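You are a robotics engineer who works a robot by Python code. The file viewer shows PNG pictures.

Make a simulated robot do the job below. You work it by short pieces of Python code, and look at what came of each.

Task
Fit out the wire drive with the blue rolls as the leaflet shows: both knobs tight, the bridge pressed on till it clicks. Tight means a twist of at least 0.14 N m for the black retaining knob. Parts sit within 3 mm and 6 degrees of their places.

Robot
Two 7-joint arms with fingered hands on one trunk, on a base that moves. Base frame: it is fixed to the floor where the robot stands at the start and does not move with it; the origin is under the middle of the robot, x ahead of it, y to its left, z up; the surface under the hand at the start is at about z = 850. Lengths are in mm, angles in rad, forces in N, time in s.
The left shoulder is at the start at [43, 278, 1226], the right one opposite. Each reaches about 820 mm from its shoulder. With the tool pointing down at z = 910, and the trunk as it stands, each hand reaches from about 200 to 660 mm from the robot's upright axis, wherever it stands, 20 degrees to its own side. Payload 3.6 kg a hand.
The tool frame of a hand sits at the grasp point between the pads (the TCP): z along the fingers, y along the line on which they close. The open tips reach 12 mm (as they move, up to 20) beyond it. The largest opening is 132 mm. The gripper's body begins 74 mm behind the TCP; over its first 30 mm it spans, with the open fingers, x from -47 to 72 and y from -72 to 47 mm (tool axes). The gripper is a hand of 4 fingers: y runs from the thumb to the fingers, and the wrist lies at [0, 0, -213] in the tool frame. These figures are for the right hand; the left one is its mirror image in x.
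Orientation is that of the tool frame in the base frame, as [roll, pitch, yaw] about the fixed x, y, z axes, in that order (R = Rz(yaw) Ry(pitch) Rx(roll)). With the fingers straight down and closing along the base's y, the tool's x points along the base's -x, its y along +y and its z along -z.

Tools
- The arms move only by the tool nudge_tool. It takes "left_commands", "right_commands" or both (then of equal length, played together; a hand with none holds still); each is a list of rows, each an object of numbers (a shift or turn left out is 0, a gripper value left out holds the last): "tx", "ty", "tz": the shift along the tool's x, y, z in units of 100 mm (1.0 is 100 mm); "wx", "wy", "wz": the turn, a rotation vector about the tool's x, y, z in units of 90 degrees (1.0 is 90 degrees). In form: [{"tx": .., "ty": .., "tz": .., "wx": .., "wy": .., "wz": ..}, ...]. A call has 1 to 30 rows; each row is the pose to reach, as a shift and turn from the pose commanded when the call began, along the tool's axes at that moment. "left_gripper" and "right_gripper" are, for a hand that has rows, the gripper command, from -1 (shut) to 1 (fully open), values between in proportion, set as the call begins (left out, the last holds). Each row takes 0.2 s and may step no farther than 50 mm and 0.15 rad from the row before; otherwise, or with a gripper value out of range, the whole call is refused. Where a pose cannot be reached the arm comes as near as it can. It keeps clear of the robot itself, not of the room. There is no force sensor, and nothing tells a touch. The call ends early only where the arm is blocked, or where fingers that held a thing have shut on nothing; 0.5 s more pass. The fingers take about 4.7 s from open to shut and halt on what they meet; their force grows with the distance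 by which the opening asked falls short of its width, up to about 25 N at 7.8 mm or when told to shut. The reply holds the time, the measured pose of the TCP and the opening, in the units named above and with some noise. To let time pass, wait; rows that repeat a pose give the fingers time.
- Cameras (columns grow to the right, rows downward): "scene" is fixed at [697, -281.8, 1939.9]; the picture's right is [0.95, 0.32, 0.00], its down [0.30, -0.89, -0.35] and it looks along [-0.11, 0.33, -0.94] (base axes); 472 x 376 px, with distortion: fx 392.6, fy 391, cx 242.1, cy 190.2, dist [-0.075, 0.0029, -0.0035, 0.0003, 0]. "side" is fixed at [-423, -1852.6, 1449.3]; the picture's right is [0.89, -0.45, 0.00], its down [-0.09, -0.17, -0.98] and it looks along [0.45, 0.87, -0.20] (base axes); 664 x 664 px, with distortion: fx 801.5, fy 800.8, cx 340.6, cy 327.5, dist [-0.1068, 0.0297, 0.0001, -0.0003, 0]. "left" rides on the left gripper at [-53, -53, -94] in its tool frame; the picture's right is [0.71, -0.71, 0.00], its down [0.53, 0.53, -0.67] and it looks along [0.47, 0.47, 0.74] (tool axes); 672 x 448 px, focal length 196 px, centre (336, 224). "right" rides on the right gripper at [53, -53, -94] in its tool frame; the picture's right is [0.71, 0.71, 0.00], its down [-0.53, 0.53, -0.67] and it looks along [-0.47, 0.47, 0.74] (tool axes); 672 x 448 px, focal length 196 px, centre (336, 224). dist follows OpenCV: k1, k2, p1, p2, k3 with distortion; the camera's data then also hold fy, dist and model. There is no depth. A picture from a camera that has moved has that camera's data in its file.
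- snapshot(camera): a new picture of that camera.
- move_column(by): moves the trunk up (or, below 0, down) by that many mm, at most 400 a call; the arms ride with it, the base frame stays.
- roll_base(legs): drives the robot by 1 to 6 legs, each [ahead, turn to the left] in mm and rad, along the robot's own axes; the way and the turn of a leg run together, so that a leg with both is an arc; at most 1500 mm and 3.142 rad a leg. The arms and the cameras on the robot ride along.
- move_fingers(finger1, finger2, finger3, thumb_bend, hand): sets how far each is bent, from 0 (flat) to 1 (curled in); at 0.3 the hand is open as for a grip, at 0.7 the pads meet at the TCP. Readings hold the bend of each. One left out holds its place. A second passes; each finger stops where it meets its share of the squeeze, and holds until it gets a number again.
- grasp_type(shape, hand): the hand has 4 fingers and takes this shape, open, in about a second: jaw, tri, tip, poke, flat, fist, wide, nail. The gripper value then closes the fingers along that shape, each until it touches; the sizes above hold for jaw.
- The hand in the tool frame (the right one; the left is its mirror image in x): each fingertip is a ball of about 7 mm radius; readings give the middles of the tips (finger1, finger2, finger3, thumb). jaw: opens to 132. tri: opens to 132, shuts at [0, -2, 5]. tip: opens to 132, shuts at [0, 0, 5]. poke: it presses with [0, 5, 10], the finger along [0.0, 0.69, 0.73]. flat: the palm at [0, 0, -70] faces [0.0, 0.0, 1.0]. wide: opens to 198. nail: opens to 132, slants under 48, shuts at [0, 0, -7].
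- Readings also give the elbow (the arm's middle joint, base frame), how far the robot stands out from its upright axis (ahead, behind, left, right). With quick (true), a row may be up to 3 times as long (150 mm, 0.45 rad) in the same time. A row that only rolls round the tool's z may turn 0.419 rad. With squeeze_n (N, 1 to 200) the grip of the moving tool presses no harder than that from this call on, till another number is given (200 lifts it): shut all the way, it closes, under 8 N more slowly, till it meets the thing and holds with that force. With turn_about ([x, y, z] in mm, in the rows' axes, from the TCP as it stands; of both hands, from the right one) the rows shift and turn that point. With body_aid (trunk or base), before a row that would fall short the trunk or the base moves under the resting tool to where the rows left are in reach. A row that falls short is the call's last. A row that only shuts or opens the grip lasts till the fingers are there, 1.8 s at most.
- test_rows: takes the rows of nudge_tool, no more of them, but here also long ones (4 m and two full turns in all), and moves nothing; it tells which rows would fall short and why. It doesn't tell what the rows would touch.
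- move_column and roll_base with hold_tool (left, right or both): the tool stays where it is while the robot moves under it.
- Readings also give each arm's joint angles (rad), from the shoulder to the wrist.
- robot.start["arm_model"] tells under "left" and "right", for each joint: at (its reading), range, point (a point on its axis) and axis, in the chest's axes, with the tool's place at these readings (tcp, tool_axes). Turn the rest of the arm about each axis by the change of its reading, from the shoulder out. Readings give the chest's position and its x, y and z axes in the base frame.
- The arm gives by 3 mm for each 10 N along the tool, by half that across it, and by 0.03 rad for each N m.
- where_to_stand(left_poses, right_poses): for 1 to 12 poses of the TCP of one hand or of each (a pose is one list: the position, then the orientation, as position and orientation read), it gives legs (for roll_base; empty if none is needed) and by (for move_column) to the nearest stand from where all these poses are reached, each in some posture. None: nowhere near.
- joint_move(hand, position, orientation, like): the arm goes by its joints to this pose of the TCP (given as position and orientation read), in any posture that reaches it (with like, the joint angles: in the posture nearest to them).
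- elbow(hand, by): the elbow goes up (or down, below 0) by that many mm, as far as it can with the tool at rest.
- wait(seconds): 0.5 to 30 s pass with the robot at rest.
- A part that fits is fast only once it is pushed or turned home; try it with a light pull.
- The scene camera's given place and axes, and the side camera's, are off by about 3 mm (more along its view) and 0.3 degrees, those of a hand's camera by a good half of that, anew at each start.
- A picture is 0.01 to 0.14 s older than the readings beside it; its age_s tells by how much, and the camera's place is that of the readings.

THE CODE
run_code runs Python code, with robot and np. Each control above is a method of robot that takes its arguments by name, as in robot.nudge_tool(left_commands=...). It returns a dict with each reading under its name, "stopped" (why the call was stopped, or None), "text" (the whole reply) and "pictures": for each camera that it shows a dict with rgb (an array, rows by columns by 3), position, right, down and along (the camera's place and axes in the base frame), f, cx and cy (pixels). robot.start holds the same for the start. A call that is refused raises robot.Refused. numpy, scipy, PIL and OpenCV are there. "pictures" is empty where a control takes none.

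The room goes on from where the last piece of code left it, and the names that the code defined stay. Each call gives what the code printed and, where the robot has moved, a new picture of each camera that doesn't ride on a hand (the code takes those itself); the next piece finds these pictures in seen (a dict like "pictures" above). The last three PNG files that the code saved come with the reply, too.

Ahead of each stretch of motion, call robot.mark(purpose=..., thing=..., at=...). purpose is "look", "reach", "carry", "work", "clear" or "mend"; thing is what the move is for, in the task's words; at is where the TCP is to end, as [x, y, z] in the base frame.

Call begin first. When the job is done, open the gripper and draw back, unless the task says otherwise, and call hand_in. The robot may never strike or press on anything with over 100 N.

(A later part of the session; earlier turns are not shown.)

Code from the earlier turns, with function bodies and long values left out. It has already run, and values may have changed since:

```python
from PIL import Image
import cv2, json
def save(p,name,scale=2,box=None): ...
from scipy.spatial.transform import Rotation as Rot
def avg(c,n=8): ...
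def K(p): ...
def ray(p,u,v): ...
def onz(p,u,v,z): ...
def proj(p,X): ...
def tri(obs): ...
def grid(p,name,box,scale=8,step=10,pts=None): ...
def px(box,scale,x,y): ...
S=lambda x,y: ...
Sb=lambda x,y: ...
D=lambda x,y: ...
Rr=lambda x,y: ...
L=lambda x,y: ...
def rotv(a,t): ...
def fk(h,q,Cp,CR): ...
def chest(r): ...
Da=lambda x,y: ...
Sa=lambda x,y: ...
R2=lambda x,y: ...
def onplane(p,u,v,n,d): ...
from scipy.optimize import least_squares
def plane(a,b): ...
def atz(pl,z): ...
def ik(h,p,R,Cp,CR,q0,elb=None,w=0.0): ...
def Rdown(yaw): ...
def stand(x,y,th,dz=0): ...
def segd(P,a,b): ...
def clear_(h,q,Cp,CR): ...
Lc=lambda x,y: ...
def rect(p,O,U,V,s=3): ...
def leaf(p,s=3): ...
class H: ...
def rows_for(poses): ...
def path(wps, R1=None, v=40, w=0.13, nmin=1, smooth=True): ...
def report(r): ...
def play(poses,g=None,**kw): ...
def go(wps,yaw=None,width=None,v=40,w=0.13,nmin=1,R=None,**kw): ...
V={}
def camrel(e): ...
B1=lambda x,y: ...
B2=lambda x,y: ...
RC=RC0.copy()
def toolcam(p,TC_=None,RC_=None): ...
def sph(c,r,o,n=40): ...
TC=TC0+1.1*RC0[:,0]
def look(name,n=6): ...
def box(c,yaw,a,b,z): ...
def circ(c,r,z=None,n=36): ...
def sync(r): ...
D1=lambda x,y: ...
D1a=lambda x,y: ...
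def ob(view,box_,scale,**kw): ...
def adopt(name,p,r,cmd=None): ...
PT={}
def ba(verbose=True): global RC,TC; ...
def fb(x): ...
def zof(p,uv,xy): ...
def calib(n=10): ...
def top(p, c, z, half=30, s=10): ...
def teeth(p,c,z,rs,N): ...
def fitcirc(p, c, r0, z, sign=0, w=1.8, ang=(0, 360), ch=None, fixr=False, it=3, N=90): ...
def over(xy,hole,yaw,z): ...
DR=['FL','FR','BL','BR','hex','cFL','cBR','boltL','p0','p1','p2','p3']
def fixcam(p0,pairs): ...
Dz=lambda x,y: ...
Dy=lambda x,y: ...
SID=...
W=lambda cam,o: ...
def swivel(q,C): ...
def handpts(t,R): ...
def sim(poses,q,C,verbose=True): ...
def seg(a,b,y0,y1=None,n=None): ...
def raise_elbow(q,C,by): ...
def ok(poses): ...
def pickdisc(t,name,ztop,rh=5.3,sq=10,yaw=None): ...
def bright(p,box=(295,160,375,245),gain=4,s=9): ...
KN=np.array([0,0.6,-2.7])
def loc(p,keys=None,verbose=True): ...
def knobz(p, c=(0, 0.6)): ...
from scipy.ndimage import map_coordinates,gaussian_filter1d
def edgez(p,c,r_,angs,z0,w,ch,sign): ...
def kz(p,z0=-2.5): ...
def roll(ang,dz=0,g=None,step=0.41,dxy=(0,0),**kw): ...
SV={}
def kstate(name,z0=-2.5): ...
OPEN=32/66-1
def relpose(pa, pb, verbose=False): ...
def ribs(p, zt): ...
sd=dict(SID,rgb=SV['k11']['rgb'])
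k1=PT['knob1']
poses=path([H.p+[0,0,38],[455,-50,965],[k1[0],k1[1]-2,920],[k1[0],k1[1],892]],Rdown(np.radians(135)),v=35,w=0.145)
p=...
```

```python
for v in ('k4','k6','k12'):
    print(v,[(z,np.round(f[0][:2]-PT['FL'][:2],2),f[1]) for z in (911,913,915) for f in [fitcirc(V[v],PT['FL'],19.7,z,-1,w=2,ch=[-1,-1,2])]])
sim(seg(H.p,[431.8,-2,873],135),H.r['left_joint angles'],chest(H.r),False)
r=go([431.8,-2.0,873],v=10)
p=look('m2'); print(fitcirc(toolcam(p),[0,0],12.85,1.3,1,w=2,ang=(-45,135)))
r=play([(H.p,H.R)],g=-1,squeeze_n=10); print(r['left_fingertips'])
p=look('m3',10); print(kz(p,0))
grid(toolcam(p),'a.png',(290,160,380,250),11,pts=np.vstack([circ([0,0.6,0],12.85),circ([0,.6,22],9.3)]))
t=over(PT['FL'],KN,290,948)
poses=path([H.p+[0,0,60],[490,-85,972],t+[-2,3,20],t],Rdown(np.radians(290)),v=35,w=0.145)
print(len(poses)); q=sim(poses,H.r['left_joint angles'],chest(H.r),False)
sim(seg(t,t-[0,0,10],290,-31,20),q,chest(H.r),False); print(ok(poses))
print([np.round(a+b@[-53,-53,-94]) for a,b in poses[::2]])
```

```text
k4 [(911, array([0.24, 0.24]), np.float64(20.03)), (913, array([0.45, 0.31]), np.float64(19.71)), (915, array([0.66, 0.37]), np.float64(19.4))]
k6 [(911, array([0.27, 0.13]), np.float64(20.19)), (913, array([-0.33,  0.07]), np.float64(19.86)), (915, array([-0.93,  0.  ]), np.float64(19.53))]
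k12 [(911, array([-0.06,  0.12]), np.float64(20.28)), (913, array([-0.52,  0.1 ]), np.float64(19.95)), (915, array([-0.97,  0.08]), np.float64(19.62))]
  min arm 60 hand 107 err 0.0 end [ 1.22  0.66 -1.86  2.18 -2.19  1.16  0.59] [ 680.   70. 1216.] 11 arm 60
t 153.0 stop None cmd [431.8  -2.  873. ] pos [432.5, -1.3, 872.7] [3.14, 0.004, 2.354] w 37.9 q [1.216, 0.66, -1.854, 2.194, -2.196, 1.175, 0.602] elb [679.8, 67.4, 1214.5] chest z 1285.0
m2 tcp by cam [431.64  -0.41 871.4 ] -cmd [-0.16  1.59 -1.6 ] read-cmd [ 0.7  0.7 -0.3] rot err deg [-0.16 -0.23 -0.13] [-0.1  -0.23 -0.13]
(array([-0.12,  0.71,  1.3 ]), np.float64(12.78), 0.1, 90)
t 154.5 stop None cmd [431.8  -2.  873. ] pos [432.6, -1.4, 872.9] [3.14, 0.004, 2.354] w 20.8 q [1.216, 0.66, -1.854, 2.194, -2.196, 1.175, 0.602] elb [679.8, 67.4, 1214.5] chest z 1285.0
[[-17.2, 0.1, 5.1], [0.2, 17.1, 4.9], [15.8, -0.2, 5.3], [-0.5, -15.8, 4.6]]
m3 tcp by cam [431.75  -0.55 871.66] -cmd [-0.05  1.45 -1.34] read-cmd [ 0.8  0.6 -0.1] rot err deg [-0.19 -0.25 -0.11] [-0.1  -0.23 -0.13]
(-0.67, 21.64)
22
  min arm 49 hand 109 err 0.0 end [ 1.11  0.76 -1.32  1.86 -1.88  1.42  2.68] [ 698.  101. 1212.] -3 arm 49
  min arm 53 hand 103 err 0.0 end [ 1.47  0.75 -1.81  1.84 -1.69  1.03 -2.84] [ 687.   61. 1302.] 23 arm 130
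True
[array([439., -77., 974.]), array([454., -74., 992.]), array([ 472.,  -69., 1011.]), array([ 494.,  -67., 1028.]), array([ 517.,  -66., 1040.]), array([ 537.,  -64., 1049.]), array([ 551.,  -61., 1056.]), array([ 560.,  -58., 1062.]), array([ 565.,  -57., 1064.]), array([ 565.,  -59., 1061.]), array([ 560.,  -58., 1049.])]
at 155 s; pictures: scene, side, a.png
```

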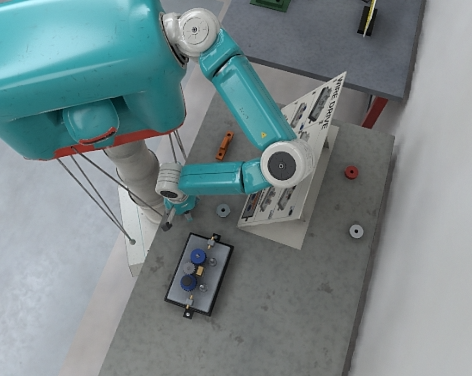

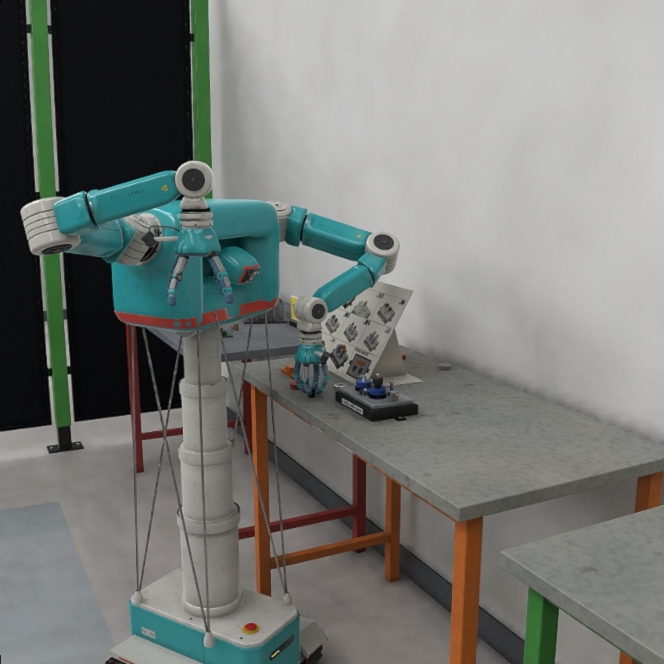

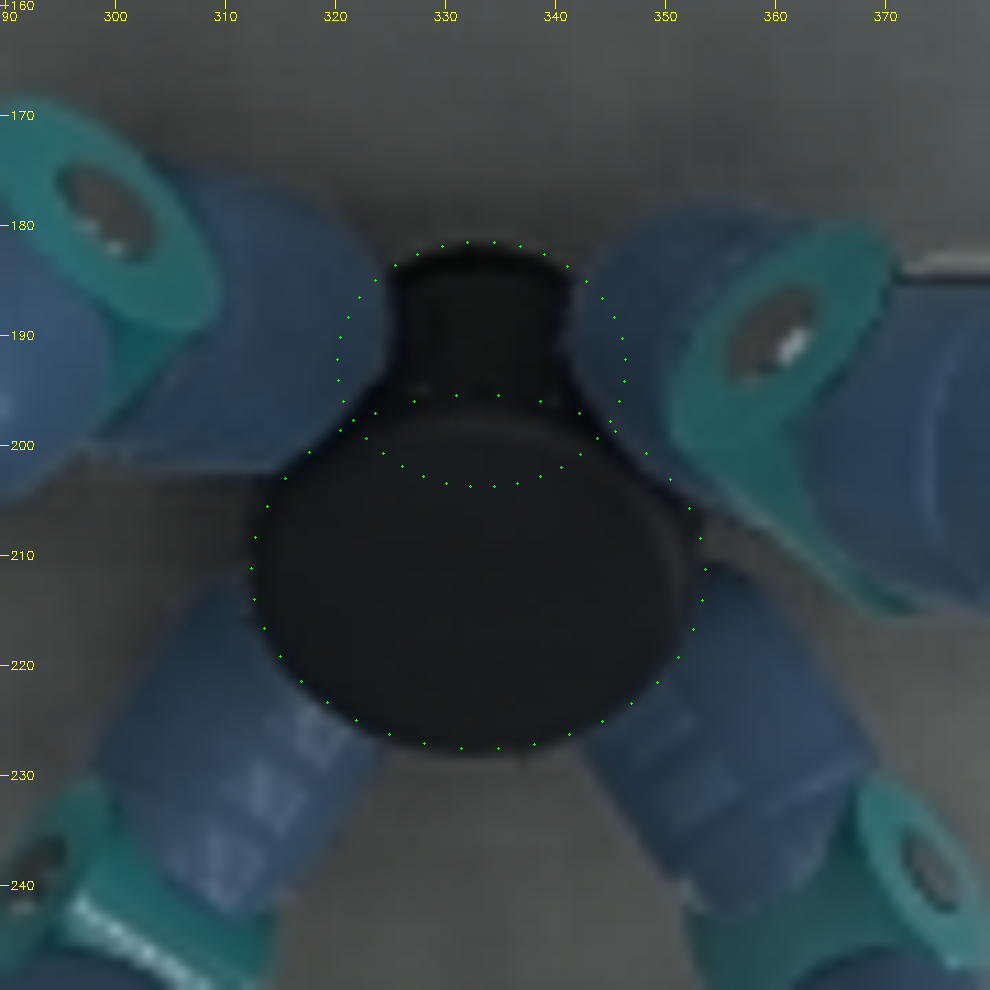

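```python
KN=np.array([-0.2,0.9,-0.8]); t=over(PT['FL'],KN,288,947)
robot.mark(purpose='carry',thing='black retaining knob',at=[float(t[0]),float(t[1]),940])
r=robot.elbow(hand='left',by=85); report(r); calib()
poses=path([H.p+[0,0,60],[490,-85,972],t+[-2,3,20],t],Rdown(np.radians(288)),v=35,w=0.145)
q=sim(poses,H.r['left_joint angles'],chest(H.r),False); sim(seg(t,t-[0,0,10],288,-33,20),q,chest(H.r),False)
if ok(poses) and q[6]<2.95:
    r=play(poses); print(r['left_fingertips'], r["left joints allow a turn about the tool's z of"])
    p=look('m4',10); loc(p,['boltL','BL']); print(kz(p,-0.7)); grid(p,'a.png',(150,0,520,300),4,20,pts=[PT[k] for k in DR])
    grid(p,'b.png',(270,140,400,290),8,pts=[PT[k] for k in DR])
```

```text
t 155.8 stop None cmd [431.8  -2.  873. ] pos [433.0, -1.4, 872.8] [3.142, 0.004, 2.354] w 20.8 q [1.581, 0.468, -2.222, 2.182, -2.196, 0.806, 0.915] elb [628.5, -0.8, 1301.4] chest z 1285.5
calib [ 0.19  0.25 -0.06] [ 0.01  0.   -0.  ] [-0.25  0.22  5.01] rms 0.16116084268051503
  min arm 140 hand 109 err 0.0 end [ 1.52  0.75 -1.84  1.85 -1.65  1.01  2.73] [ 685.   58. 1316.] 26 arm 140
  min arm 140 hand 103 err 0.0 end [ 1.61  0.7  -1.99  1.83 -1.6   0.88 -2.86] [ 671.   42. 1335.] 34 arm 150
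t 160.6 stop None cmd [ 522.91 -123.84  947.  ] pos [522.8, -124.0, 948.3] [-3.141, -0.004, -1.255] w 20.8 q [1.524, 0.761, -1.829, 1.869, -1.656, 1.021, 2.747] elb [685.6, 58.9, 1317.6] chest z 1283.3
[[-17.2, 0.1, 5.1], [0.2, 17.1, 4.9], [15.8, -0.2, 5.3], [-0.5, -15.8, 4.6]] [5.76, -0.175]
m4 tcp by cam [ 522.33 -122.36  947.53] -cmd [-0.58  1.49  0.53] read-cmd [-0.11 -0.16  1.3 ] rot err deg [-0.12 -0.18  0.14] [-0.21 -0.1   0.09]
loc ['boltL', 'BL'] [ 522.85 -123.76  946.3 ] -cmd [-0.06  0.08 -0.7 ] res [-0.4  0.6  0.4 -0.7]
(-0.74, 21.59)
at 161 s; pictures: scene, side, a.png, b.png
```

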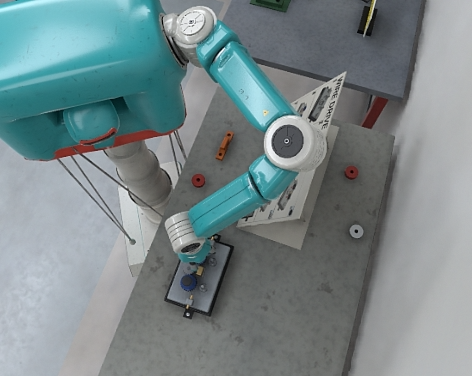

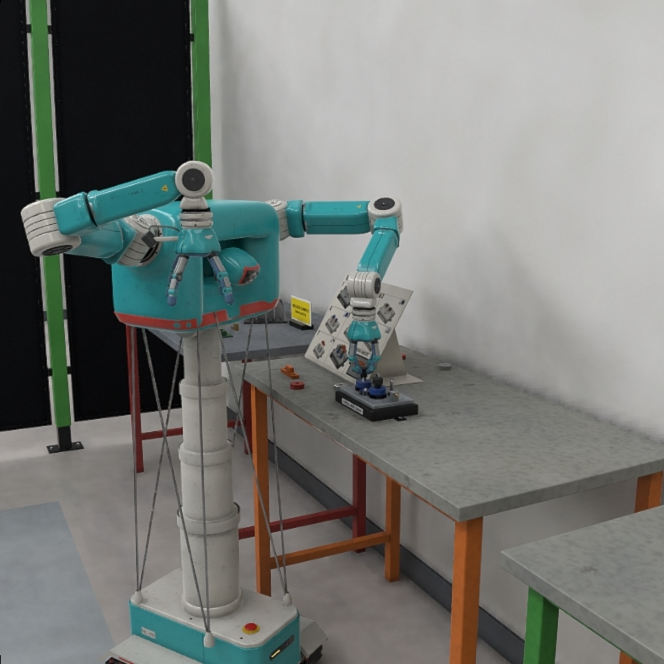

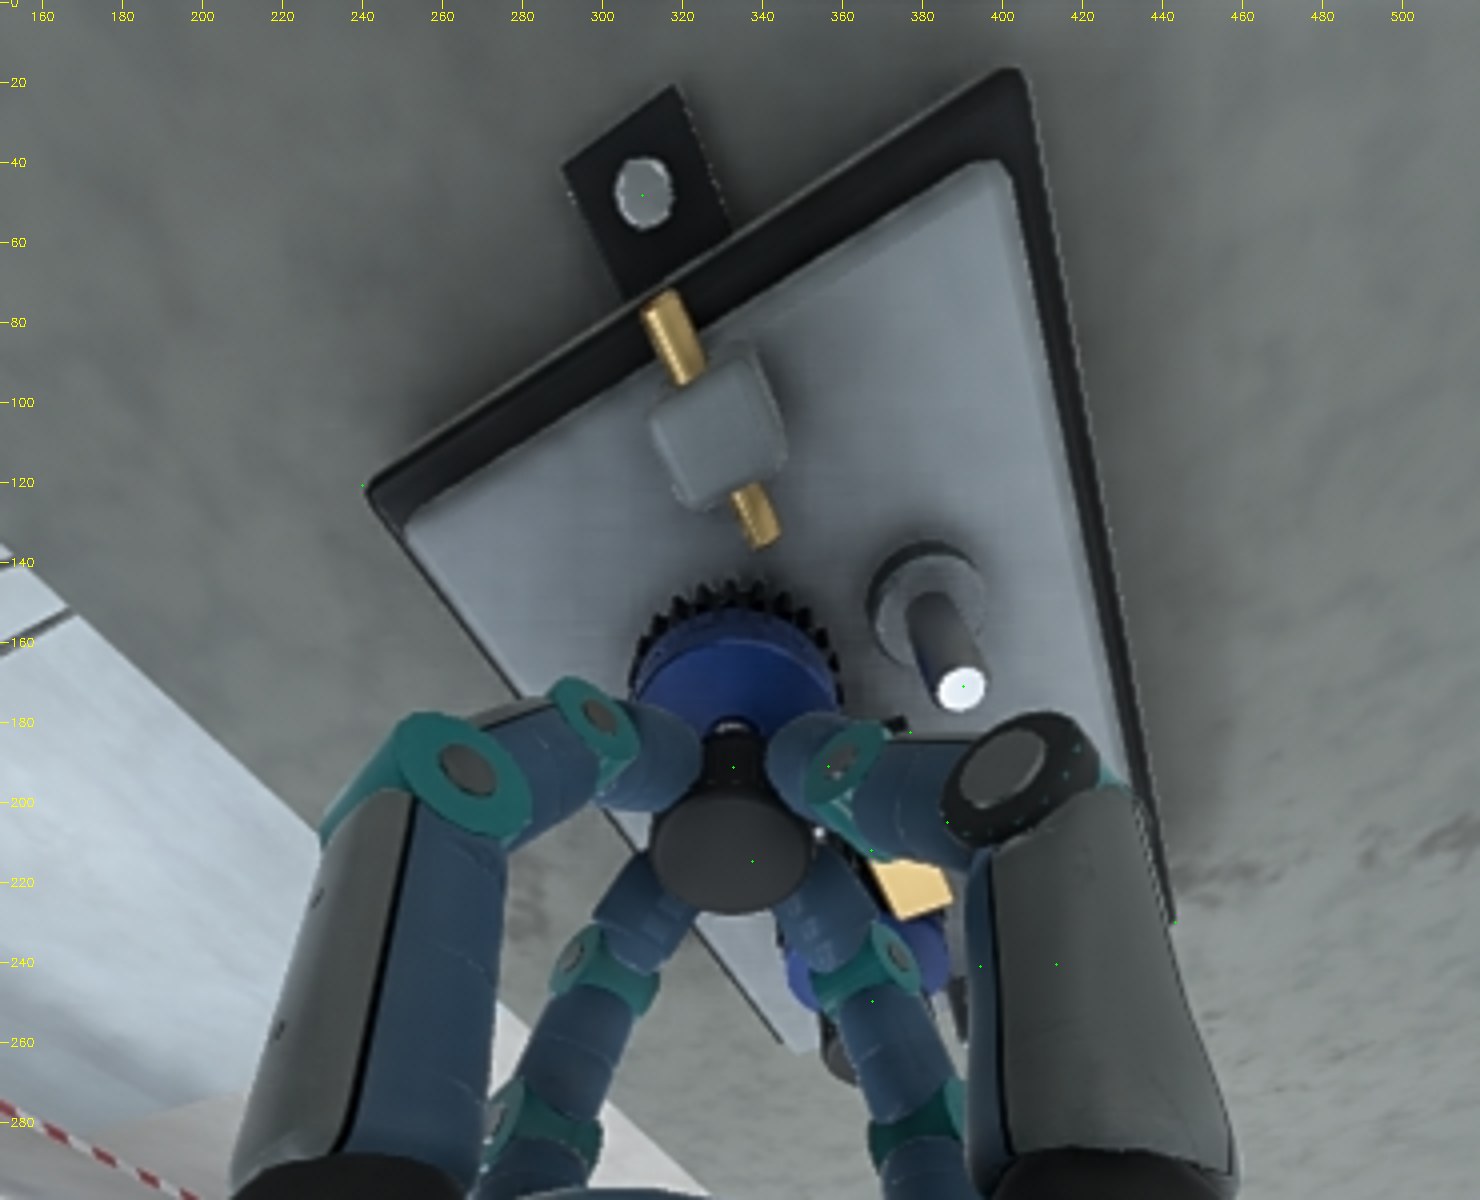

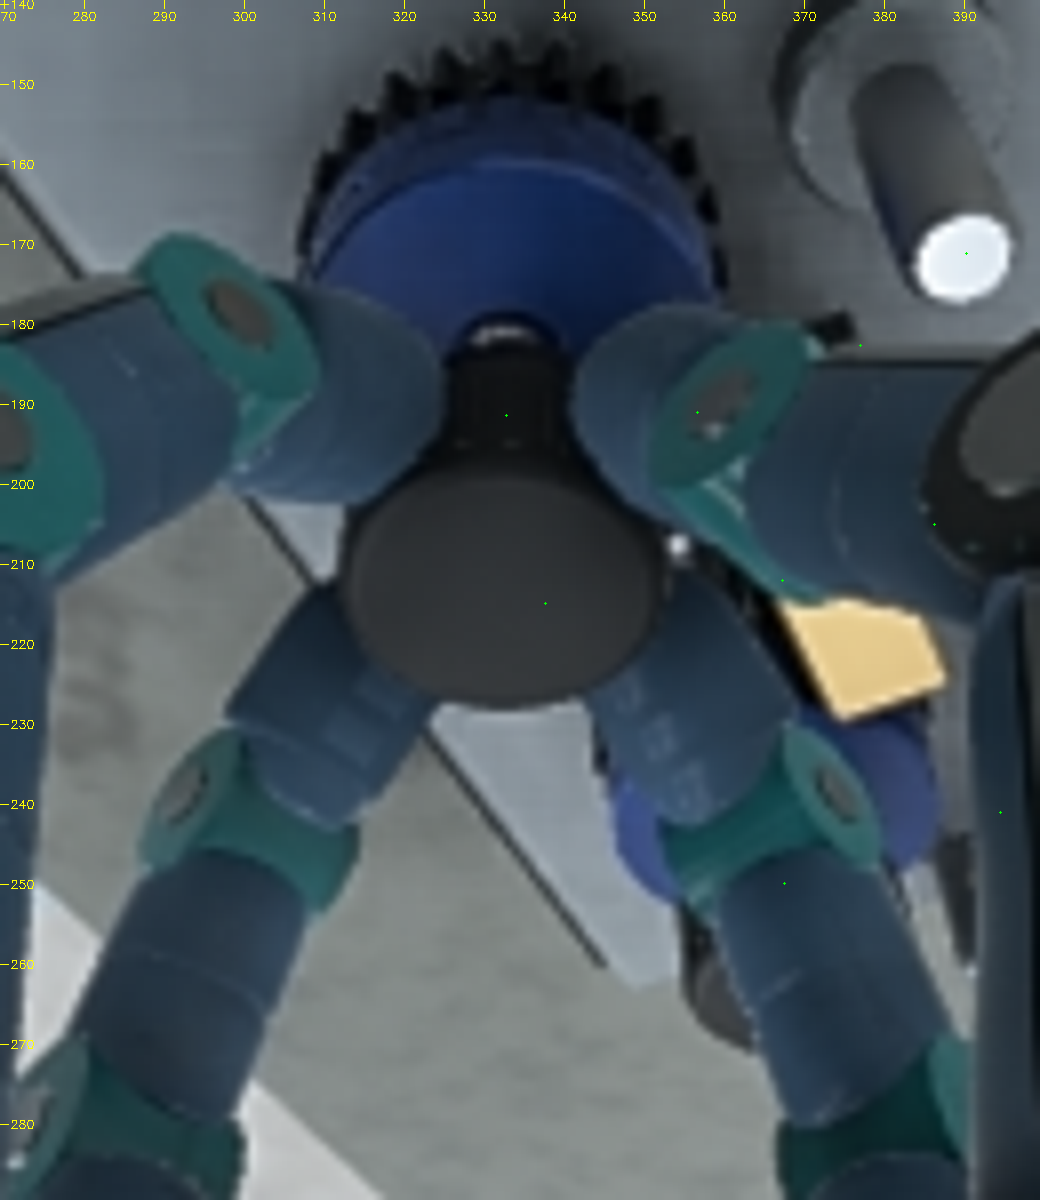

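```python
import inspect
t=np.r_[H.p[:2],940.5]
robot.mark(purpose='carry',thing='black retaining knob (left)',at=t.tolist())
r=go(t,v=4)
p=kstate('kl0',-1)
save(p['rgb'],'a.png',2)
```

```text
t 161.3 stop None cmd [ 522.91 -123.84  940.5 ] pos [523.7, -125.0, 941.8] [3.141, -0.002, -1.256] w 20.8 q [1.513, 0.752, -1.831, 1.857, -1.663, 1.014, 2.742] elb [685.6, 59.9, 1311.3] chest z 1283.3
kl0 tcp by cam [ 522.49 -122.89  940.57] -cmd [-0.42  0.95  0.07] read-cmd [ 0.79 -1.16  1.3 ] rot err deg [-0.06 -0.01  0.01] [-0.12 -0.    0.04]
loc ['boltL'] [ 522.33 -124.51  940.99] -cmd [-0.58 -0.66  0.49] res [-0.   0.1]
   rim -0.98 foot 20.85 roll foot 41.9 | rim world 941.97 gap 8.05 tips [[-17.2, 0.1, 5.1], [0.2, 17.1, 4.9], [15.8, -0.2, 5.3], [-0.5, -15.8, 4.6]]
at 161 s; pictures: scene, side, a.png
```

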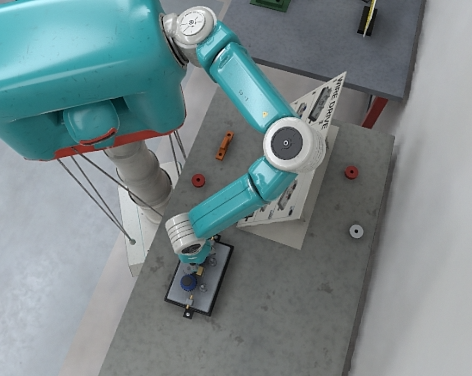

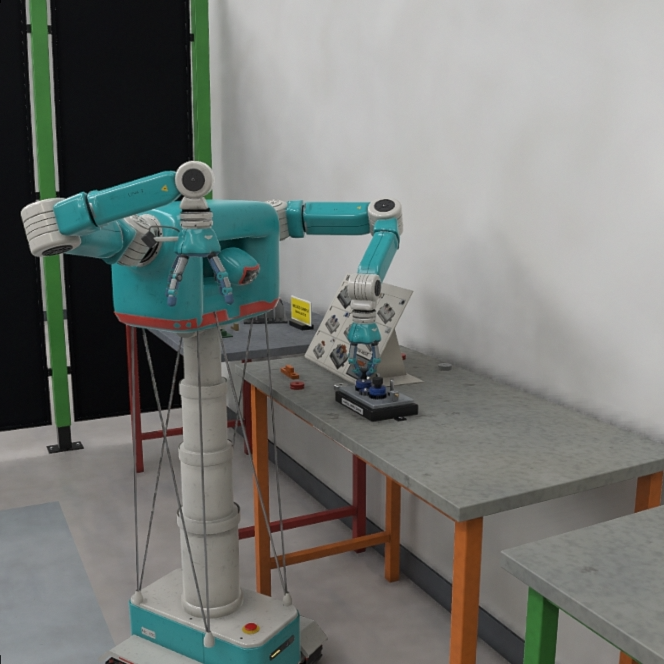

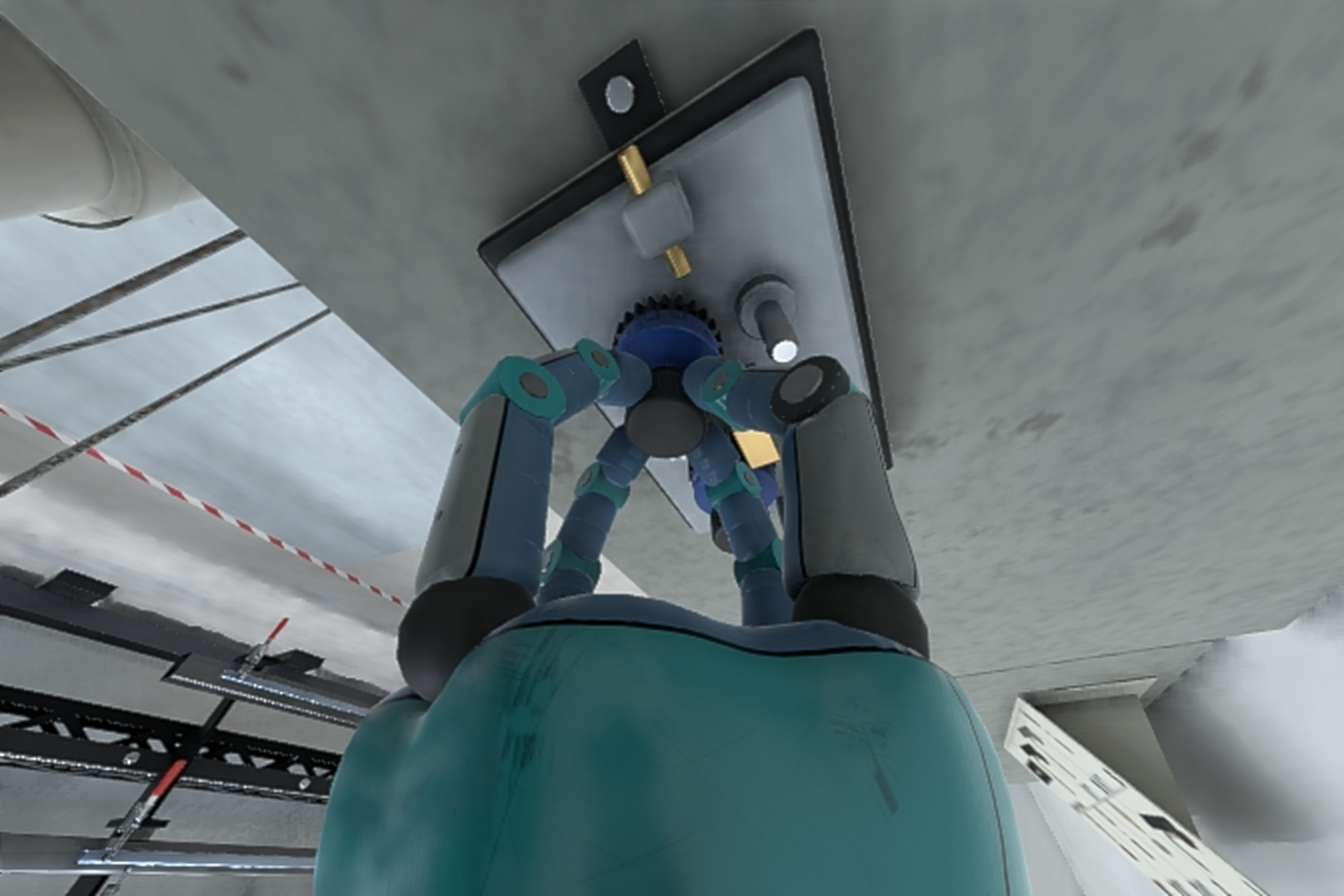

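```python
robot.mark(purpose='work',thing='black retaining knob (left)',at=[522.3,-123.9,937.3])
r=roll(5.6,dz=1.0,dxy=(-0.3,0.0))
p=kstate('kl1',-1)
save(p['rgb'],'a.png',2)
```

```text
t 164.8 stop None cmd [ 522.61 -123.84  939.5 ] pos [523.5, -124.7, 939.5] [3.141, -0.001, -0.578] w 20.9 q [1.602, 0.721, -1.953, 1.852, -1.606, 0.908, -2.855] elb [675.7, 46.0, 1332.0] chest z 1283.2
kl1 tcp by cam [ 521.68 -123.58  940.01] -cmd [-0.93  0.27  0.51] read-cmd [ 0.89 -0.86  0.  ] rot err deg [-0.03  0.11 -0.17] [-0.06 -0.03 -0.26]
loc ['boltL'] [ 522.46 -124.24  939.64] -cmd [-0.15 -0.4   0.14] res [-0.  0.]
   rim -3.19 foot 21.09 roll foot 40.56 | rim world 942.83 gap 6.47 tips [[-17.2, 0.1, 5.1], [0.2, 17.1, 4.9], [15.8, -0.2, 5.3], [-0.5, -15.8, 4.6]]
at 165 s; pictures: scene, side, a.png
```

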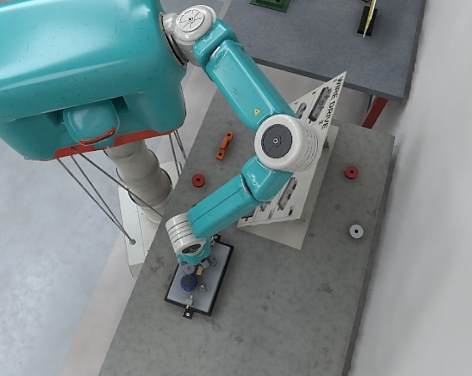

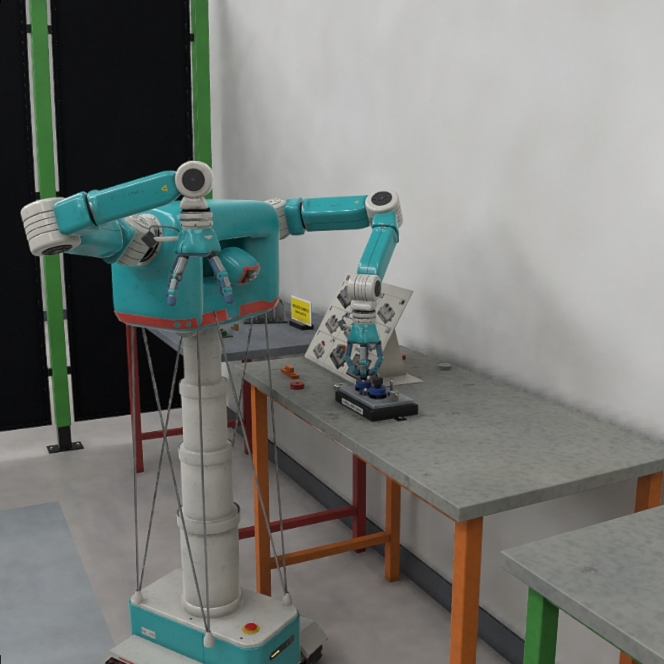

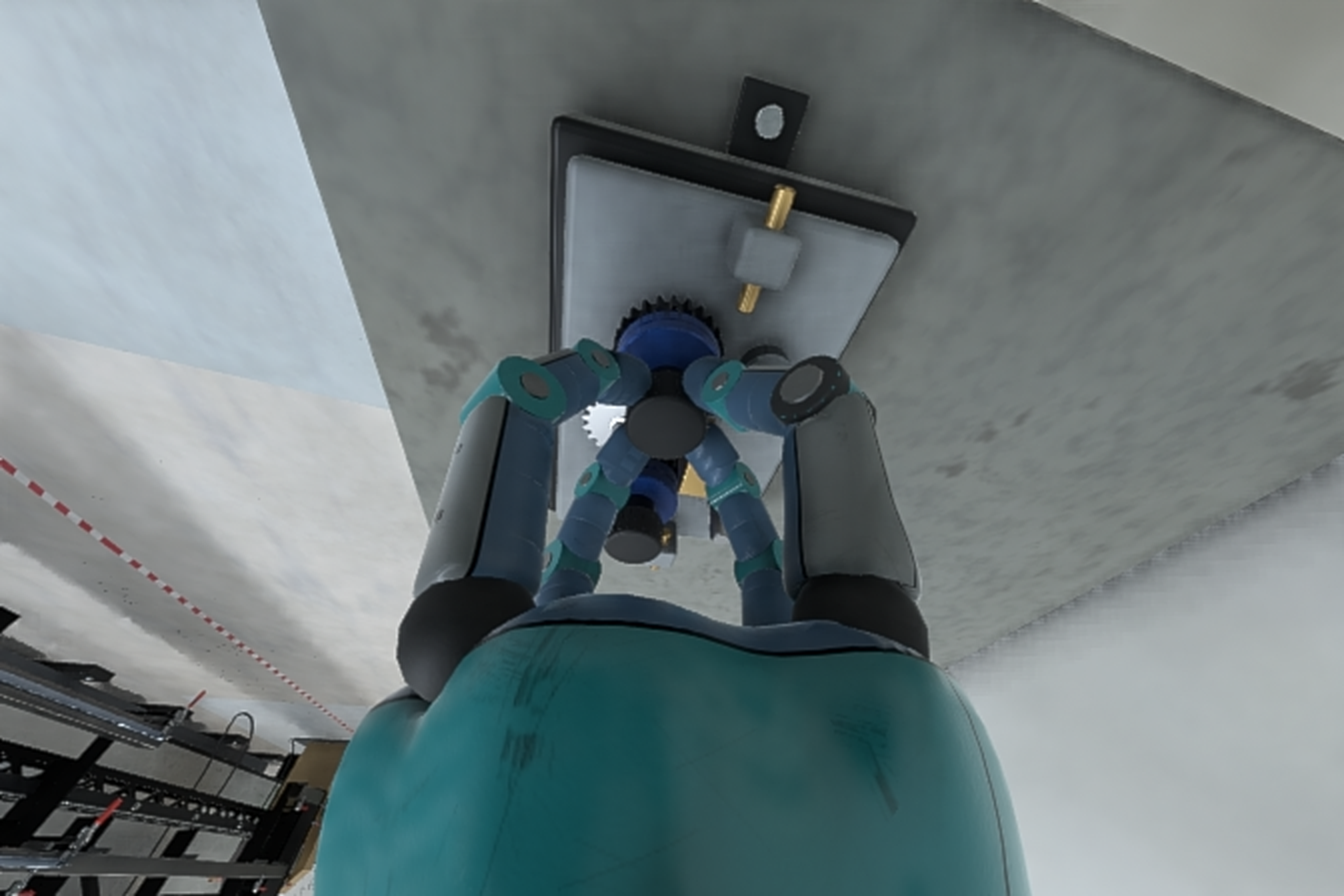

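```python
r=roll(-5.6,dz=-0.8,g=OPEN)
p0=kstate('kl1o',-0.5)
if r['stopped'] is None:
    r=roll(5.6,dz=1.1,g=-1,squeeze_n=8)
p=kstate('kl2',-0.5)
save(np.hstack([p0['rgb'][110:300,240:430],p['rgb'][110:300,240:430]]),'a.png',4)
```

```text
t 169.1 stop None cmd [ 522.61 -123.84  940.3 ] pos [523.6, -124.4, 939.4] [3.139, -0.001, -1.256] w 32.1 q [1.491, 0.752, -1.82, 1.848, -1.676, 1.019, 2.74] elb [685.4, 60.2, 1308.5] chest z 1286.2
kl1o tcp by cam [ 523.56 -122.96  939.92] -cmd [ 0.95  0.89 -0.38] read-cmd [ 0.99 -0.56 -0.9 ] rot err deg [0.06 0.16 0.13] [-0.1   0.12  0.04]
loc ['boltL'] [ 522.   -123.63  939.96] -cmd [-0.62  0.21 -0.34] res [-0.1  0. ]
   rim -1.94 foot 19.64 roll foot 39.02 | rim world 941.9 gap 6.38 tips [[-22.4, 0.0, 4.9], [-0.3, 22.8, 5.1], [21.9, -0.6, 4.5], [-0.2, -21.5, 5.2]]
t 173.6 stop None cmd [ 522.61 -123.84  939.2 ] pos [523.3, -123.6, 940.1] [3.139, -0.002, -0.577] w 21.6 q [1.597, 0.714, -1.96, 1.848, -1.616, 0.901, -2.847] elb [673.1, 43.5, 1333.0] chest z 1285.9
kl2 tcp by cam [ 522.78 -123.32  936.98] -cmd [ 0.17  0.52 -2.22] read-cmd [0.69 0.24 0.9 ] rot err deg [-0.05 -0.09 -0.26] [-0.19 -0.02 -0.2 ]
loc ['boltL'] [ 521.95 -123.72  938.6 ] -cmd [-0.66  0.13 -0.6 ] res [-0.1 -0. ]
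   rim -0.94 foot 19.61 roll foot 37.51 | rim world 939.54 gap 4.9 tips [[-17.1, -0.9, 5.4], [0.5, 17.8, 4.8], [17.3, -0.3, 5.6], [-0.3, -15.7, 4.8]]
at 174 s; pictures: scene, side, a.png
```

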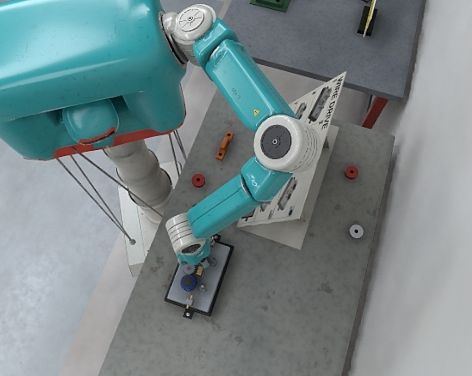

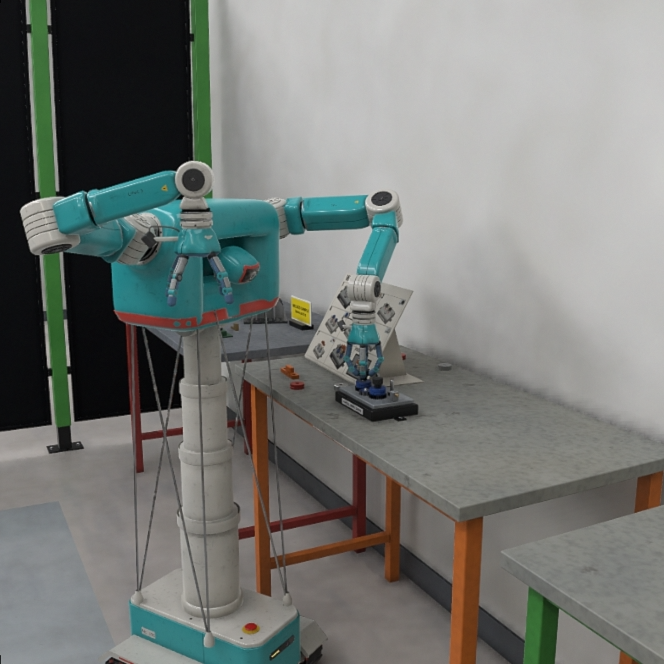

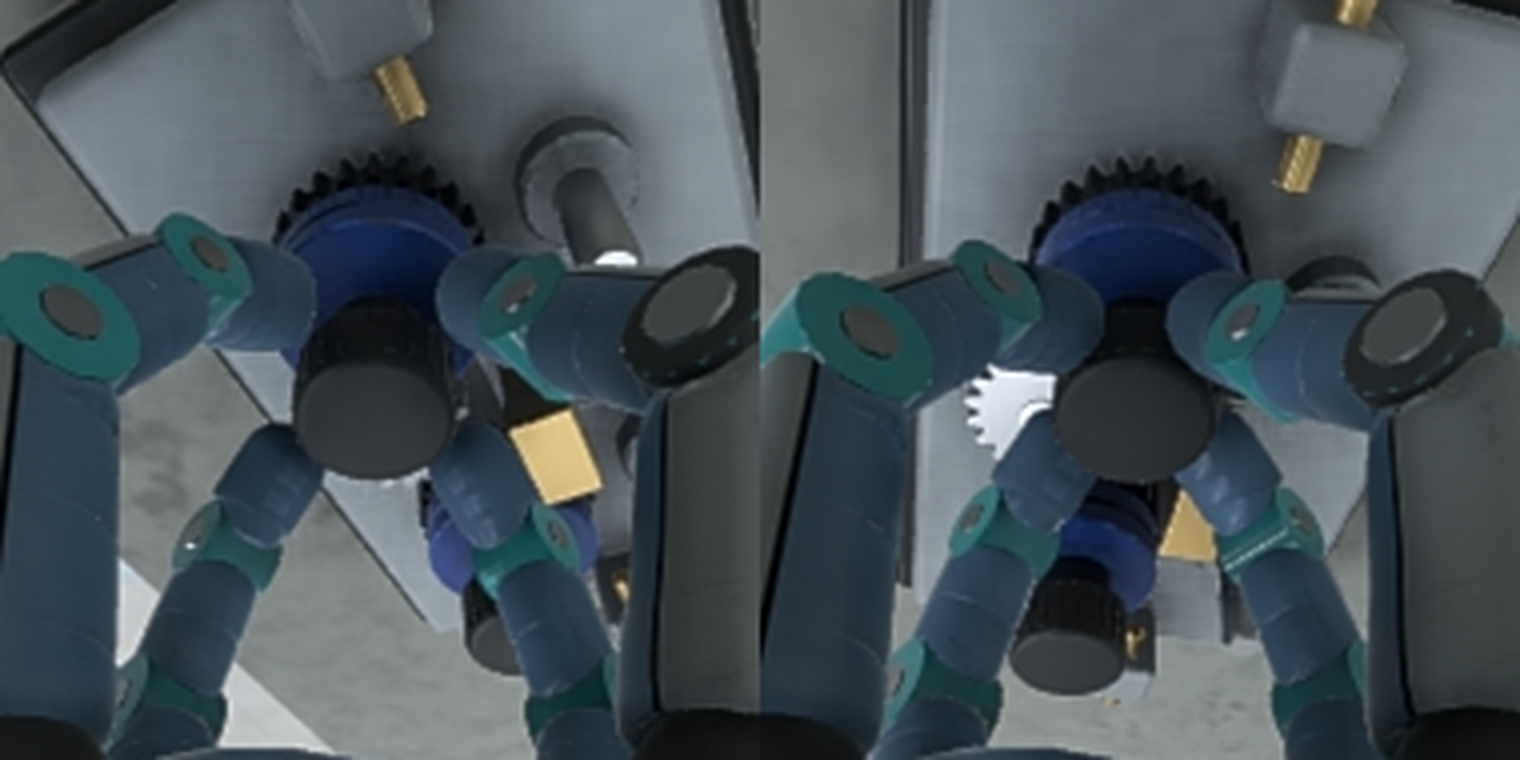

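```python
ims=[]
for k in (3,4):
    r=roll(-5.6,dz=-0.5,g=OPEN)
    p0=kstate(f'kl{k}o',0)
    if r['stopped']: break
    r=roll(5.6,dz=1.1,g=-1,squeeze_n=8)
    p=kstate(f'kl{k}',0)
    ims.append(np.hstack([p0['rgb'][110:300,240:430],p['rgb'][110:300,240:430]]))
    lag=np.degrees(Rot.from_matrix(p['Rt']@H.R.T).as_rotvec())[2]
    if r['stopped'] or lag>0.2: break
save(np.vstack(ims),'a.png',3)
```

```text
t 177.9 stop None cmd [ 522.61 -123.84  939.7 ] pos [523.4, -124.0, 939.8] [3.139, 0.002, -1.254] w 32.1 q [1.491, 0.754, -1.819, 1.85, -1.672, 1.021, 2.738] elb [687.5, 60.2, 1306.2] chest z 1284.7
kl3o tcp by cam [ 522.06 -124.56  938.52] -cmd [-0.55 -0.71 -1.18] read-cmd [ 0.79 -0.16  0.1 ] rot err deg [0.07 0.18 0.15] [0.06 0.18 0.15]
loc ['boltL'] [ 522.18 -123.56  939.4 ] -cmd [-0.43  0.28 -0.3 ] res [-0.1 -0. ]
   rim -1.85 foot 19.81 roll foot 38.27 | rim world 941.25 gap 5.46 tips [[-23.1, 0.3, 5.2], [0.4, 23.5, 5.1], [22.5, -0.5, 4.9], [-0.1, -22.8, 5.7]]
t 182.1 stop None cmd [ 522.61 -123.84  938.6 ] pos [522.1, -123.4, 938.4] [3.139, 0.006, -0.571] w 22.0 q [1.59, 0.716, -1.953, 1.845, -1.609, 0.906, -2.852] elb [677.4, 46.0, 1333.9] chest z 1285.2
kl3 tcp by cam [ 521.91 -122.44  938.17] -cmd [-0.7   1.41 -0.43] read-cmd [-0.51  0.44 -0.2 ] rot err deg [0.04 0.28 0.24] [0.06 0.37 0.14]
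loc ['boltL'] [ 521.93 -123.32  938.33] -cmd [-0.68  0.52 -0.27] res [-0. -0.]
   rim -0.97 foot 19.71 roll foot 36.76 | rim world 939.3 gap 4.05 tips [[-17.5, -0.1, 5.1], [0.1, 18.0, 5.7], [16.8, -0.3, 5.0], [0.4, -15.6, 5.2]]
at 182 s; pictures: scene, side, a.png
```

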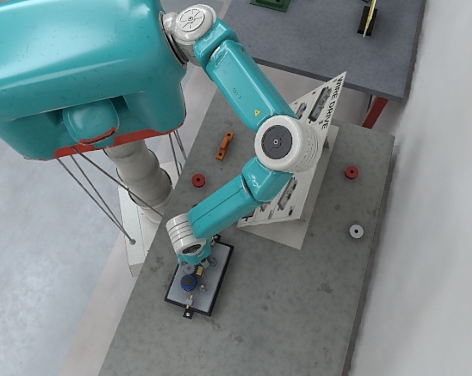

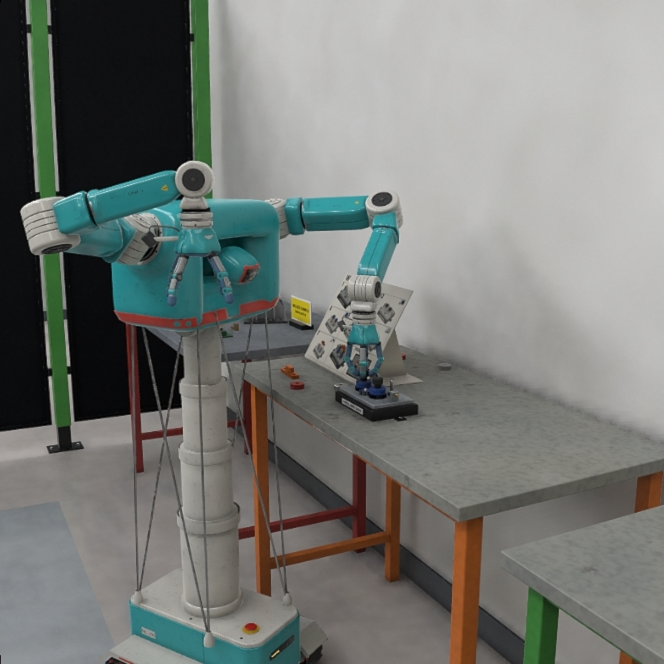

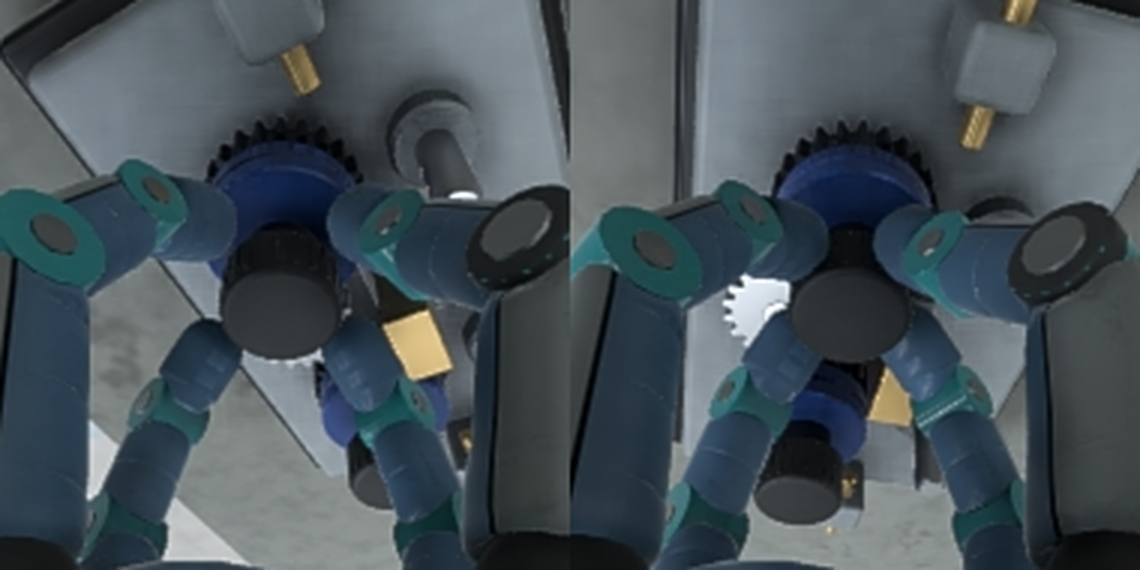

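```python
k=4
r=roll(-5.6,dz=-0.6,g=OPEN)
p0=kstate(f'kl{k}o',0)
if not r['stopped']:
    r=roll(5.6,dz=1.1,g=-1,squeeze_n=8)
p=kstate(f'kl{k}',0)
save(np.hstack([p0['rgb'][110:300,240:430],p['rgb'][110:300,240:430]]),'a.png',4)
print([k for k in V if k.startswith('k')])
```

```text
t 186.4 stop None cmd [ 522.61 -123.84  939.2 ] pos [522.1, -123.7, 938.4] [-3.141, 0.001, -1.25] w 31.8 q [1.491, 0.749, -1.819, 1.847, -1.676, 1.023, 2.745] elb [690.5, 57.5, 1308.4] chest z 1284.4
kl4o tcp by cam [ 521.7  -123.12  938.07] -cmd [-0.91  0.72 -1.13] read-cmd [-0.51  0.14 -0.8 ] rot err deg [ 0.16 -0.07  0.35] [ 0.07 -0.01  0.38]
loc ['boltL'] [ 521.66 -124.25  938.56] -cmd [-0.95 -0.41 -0.64] res [-0.   0.1]
   rim -0.84 foot 21.13 roll foot 38.86 | rim world 939.4 gap 4.73 tips [[-22.2, -0.7, 5.8], [0.4, 22.7, 5.3], [22.5, -0.7, 4.9], [-0.3, -23.0, 5.4]]
t 190.8 stop None cmd [ 522.61 -123.84  938.1 ] pos [521.9, -123.0, 937.2] [3.137, 0.003, -0.576] w 21.6 q [1.604, 0.71, -1.972, 1.845, -1.604, 0.888, -2.852] elb [675.2, 43.3, 1332.8] chest z 1285.1
kl4 tcp by cam [ 522.14 -121.67  936.65] -cmd [-0.47  2.18 -1.45] read-cmd [-0.71  0.84 -0.9 ] rot err deg [-0.03  0.29 -0.19] [-0.13  0.29 -0.15]
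loc ['boltL'] [ 522.14 -123.47  937.3 ] -cmd [-0.47  0.37 -0.8 ] res [-0.   0.1]
   rim -0.62 foot 20.09 roll foot 35.87 | rim world 937.92 gap 2.78 tips [[-17.9, -0.3, 5.6], [0.3, 18.1, 4.8], [17.7, -0.6, 4.6], [-0.5, -15.8, 5.5]]
['k1', 'k2', 'k3', 'k4', 'k5', 'k6', 'k7', 'k8', 'k9', 'k10', 'k11', 'k12', 'k13', 'kl0', 'kl1', 'kl1o', 'kl2', 'kl3o', 'kl3', 'kl4o', 'kl4']
at 191 s; pictures: scene, side, a.png
```

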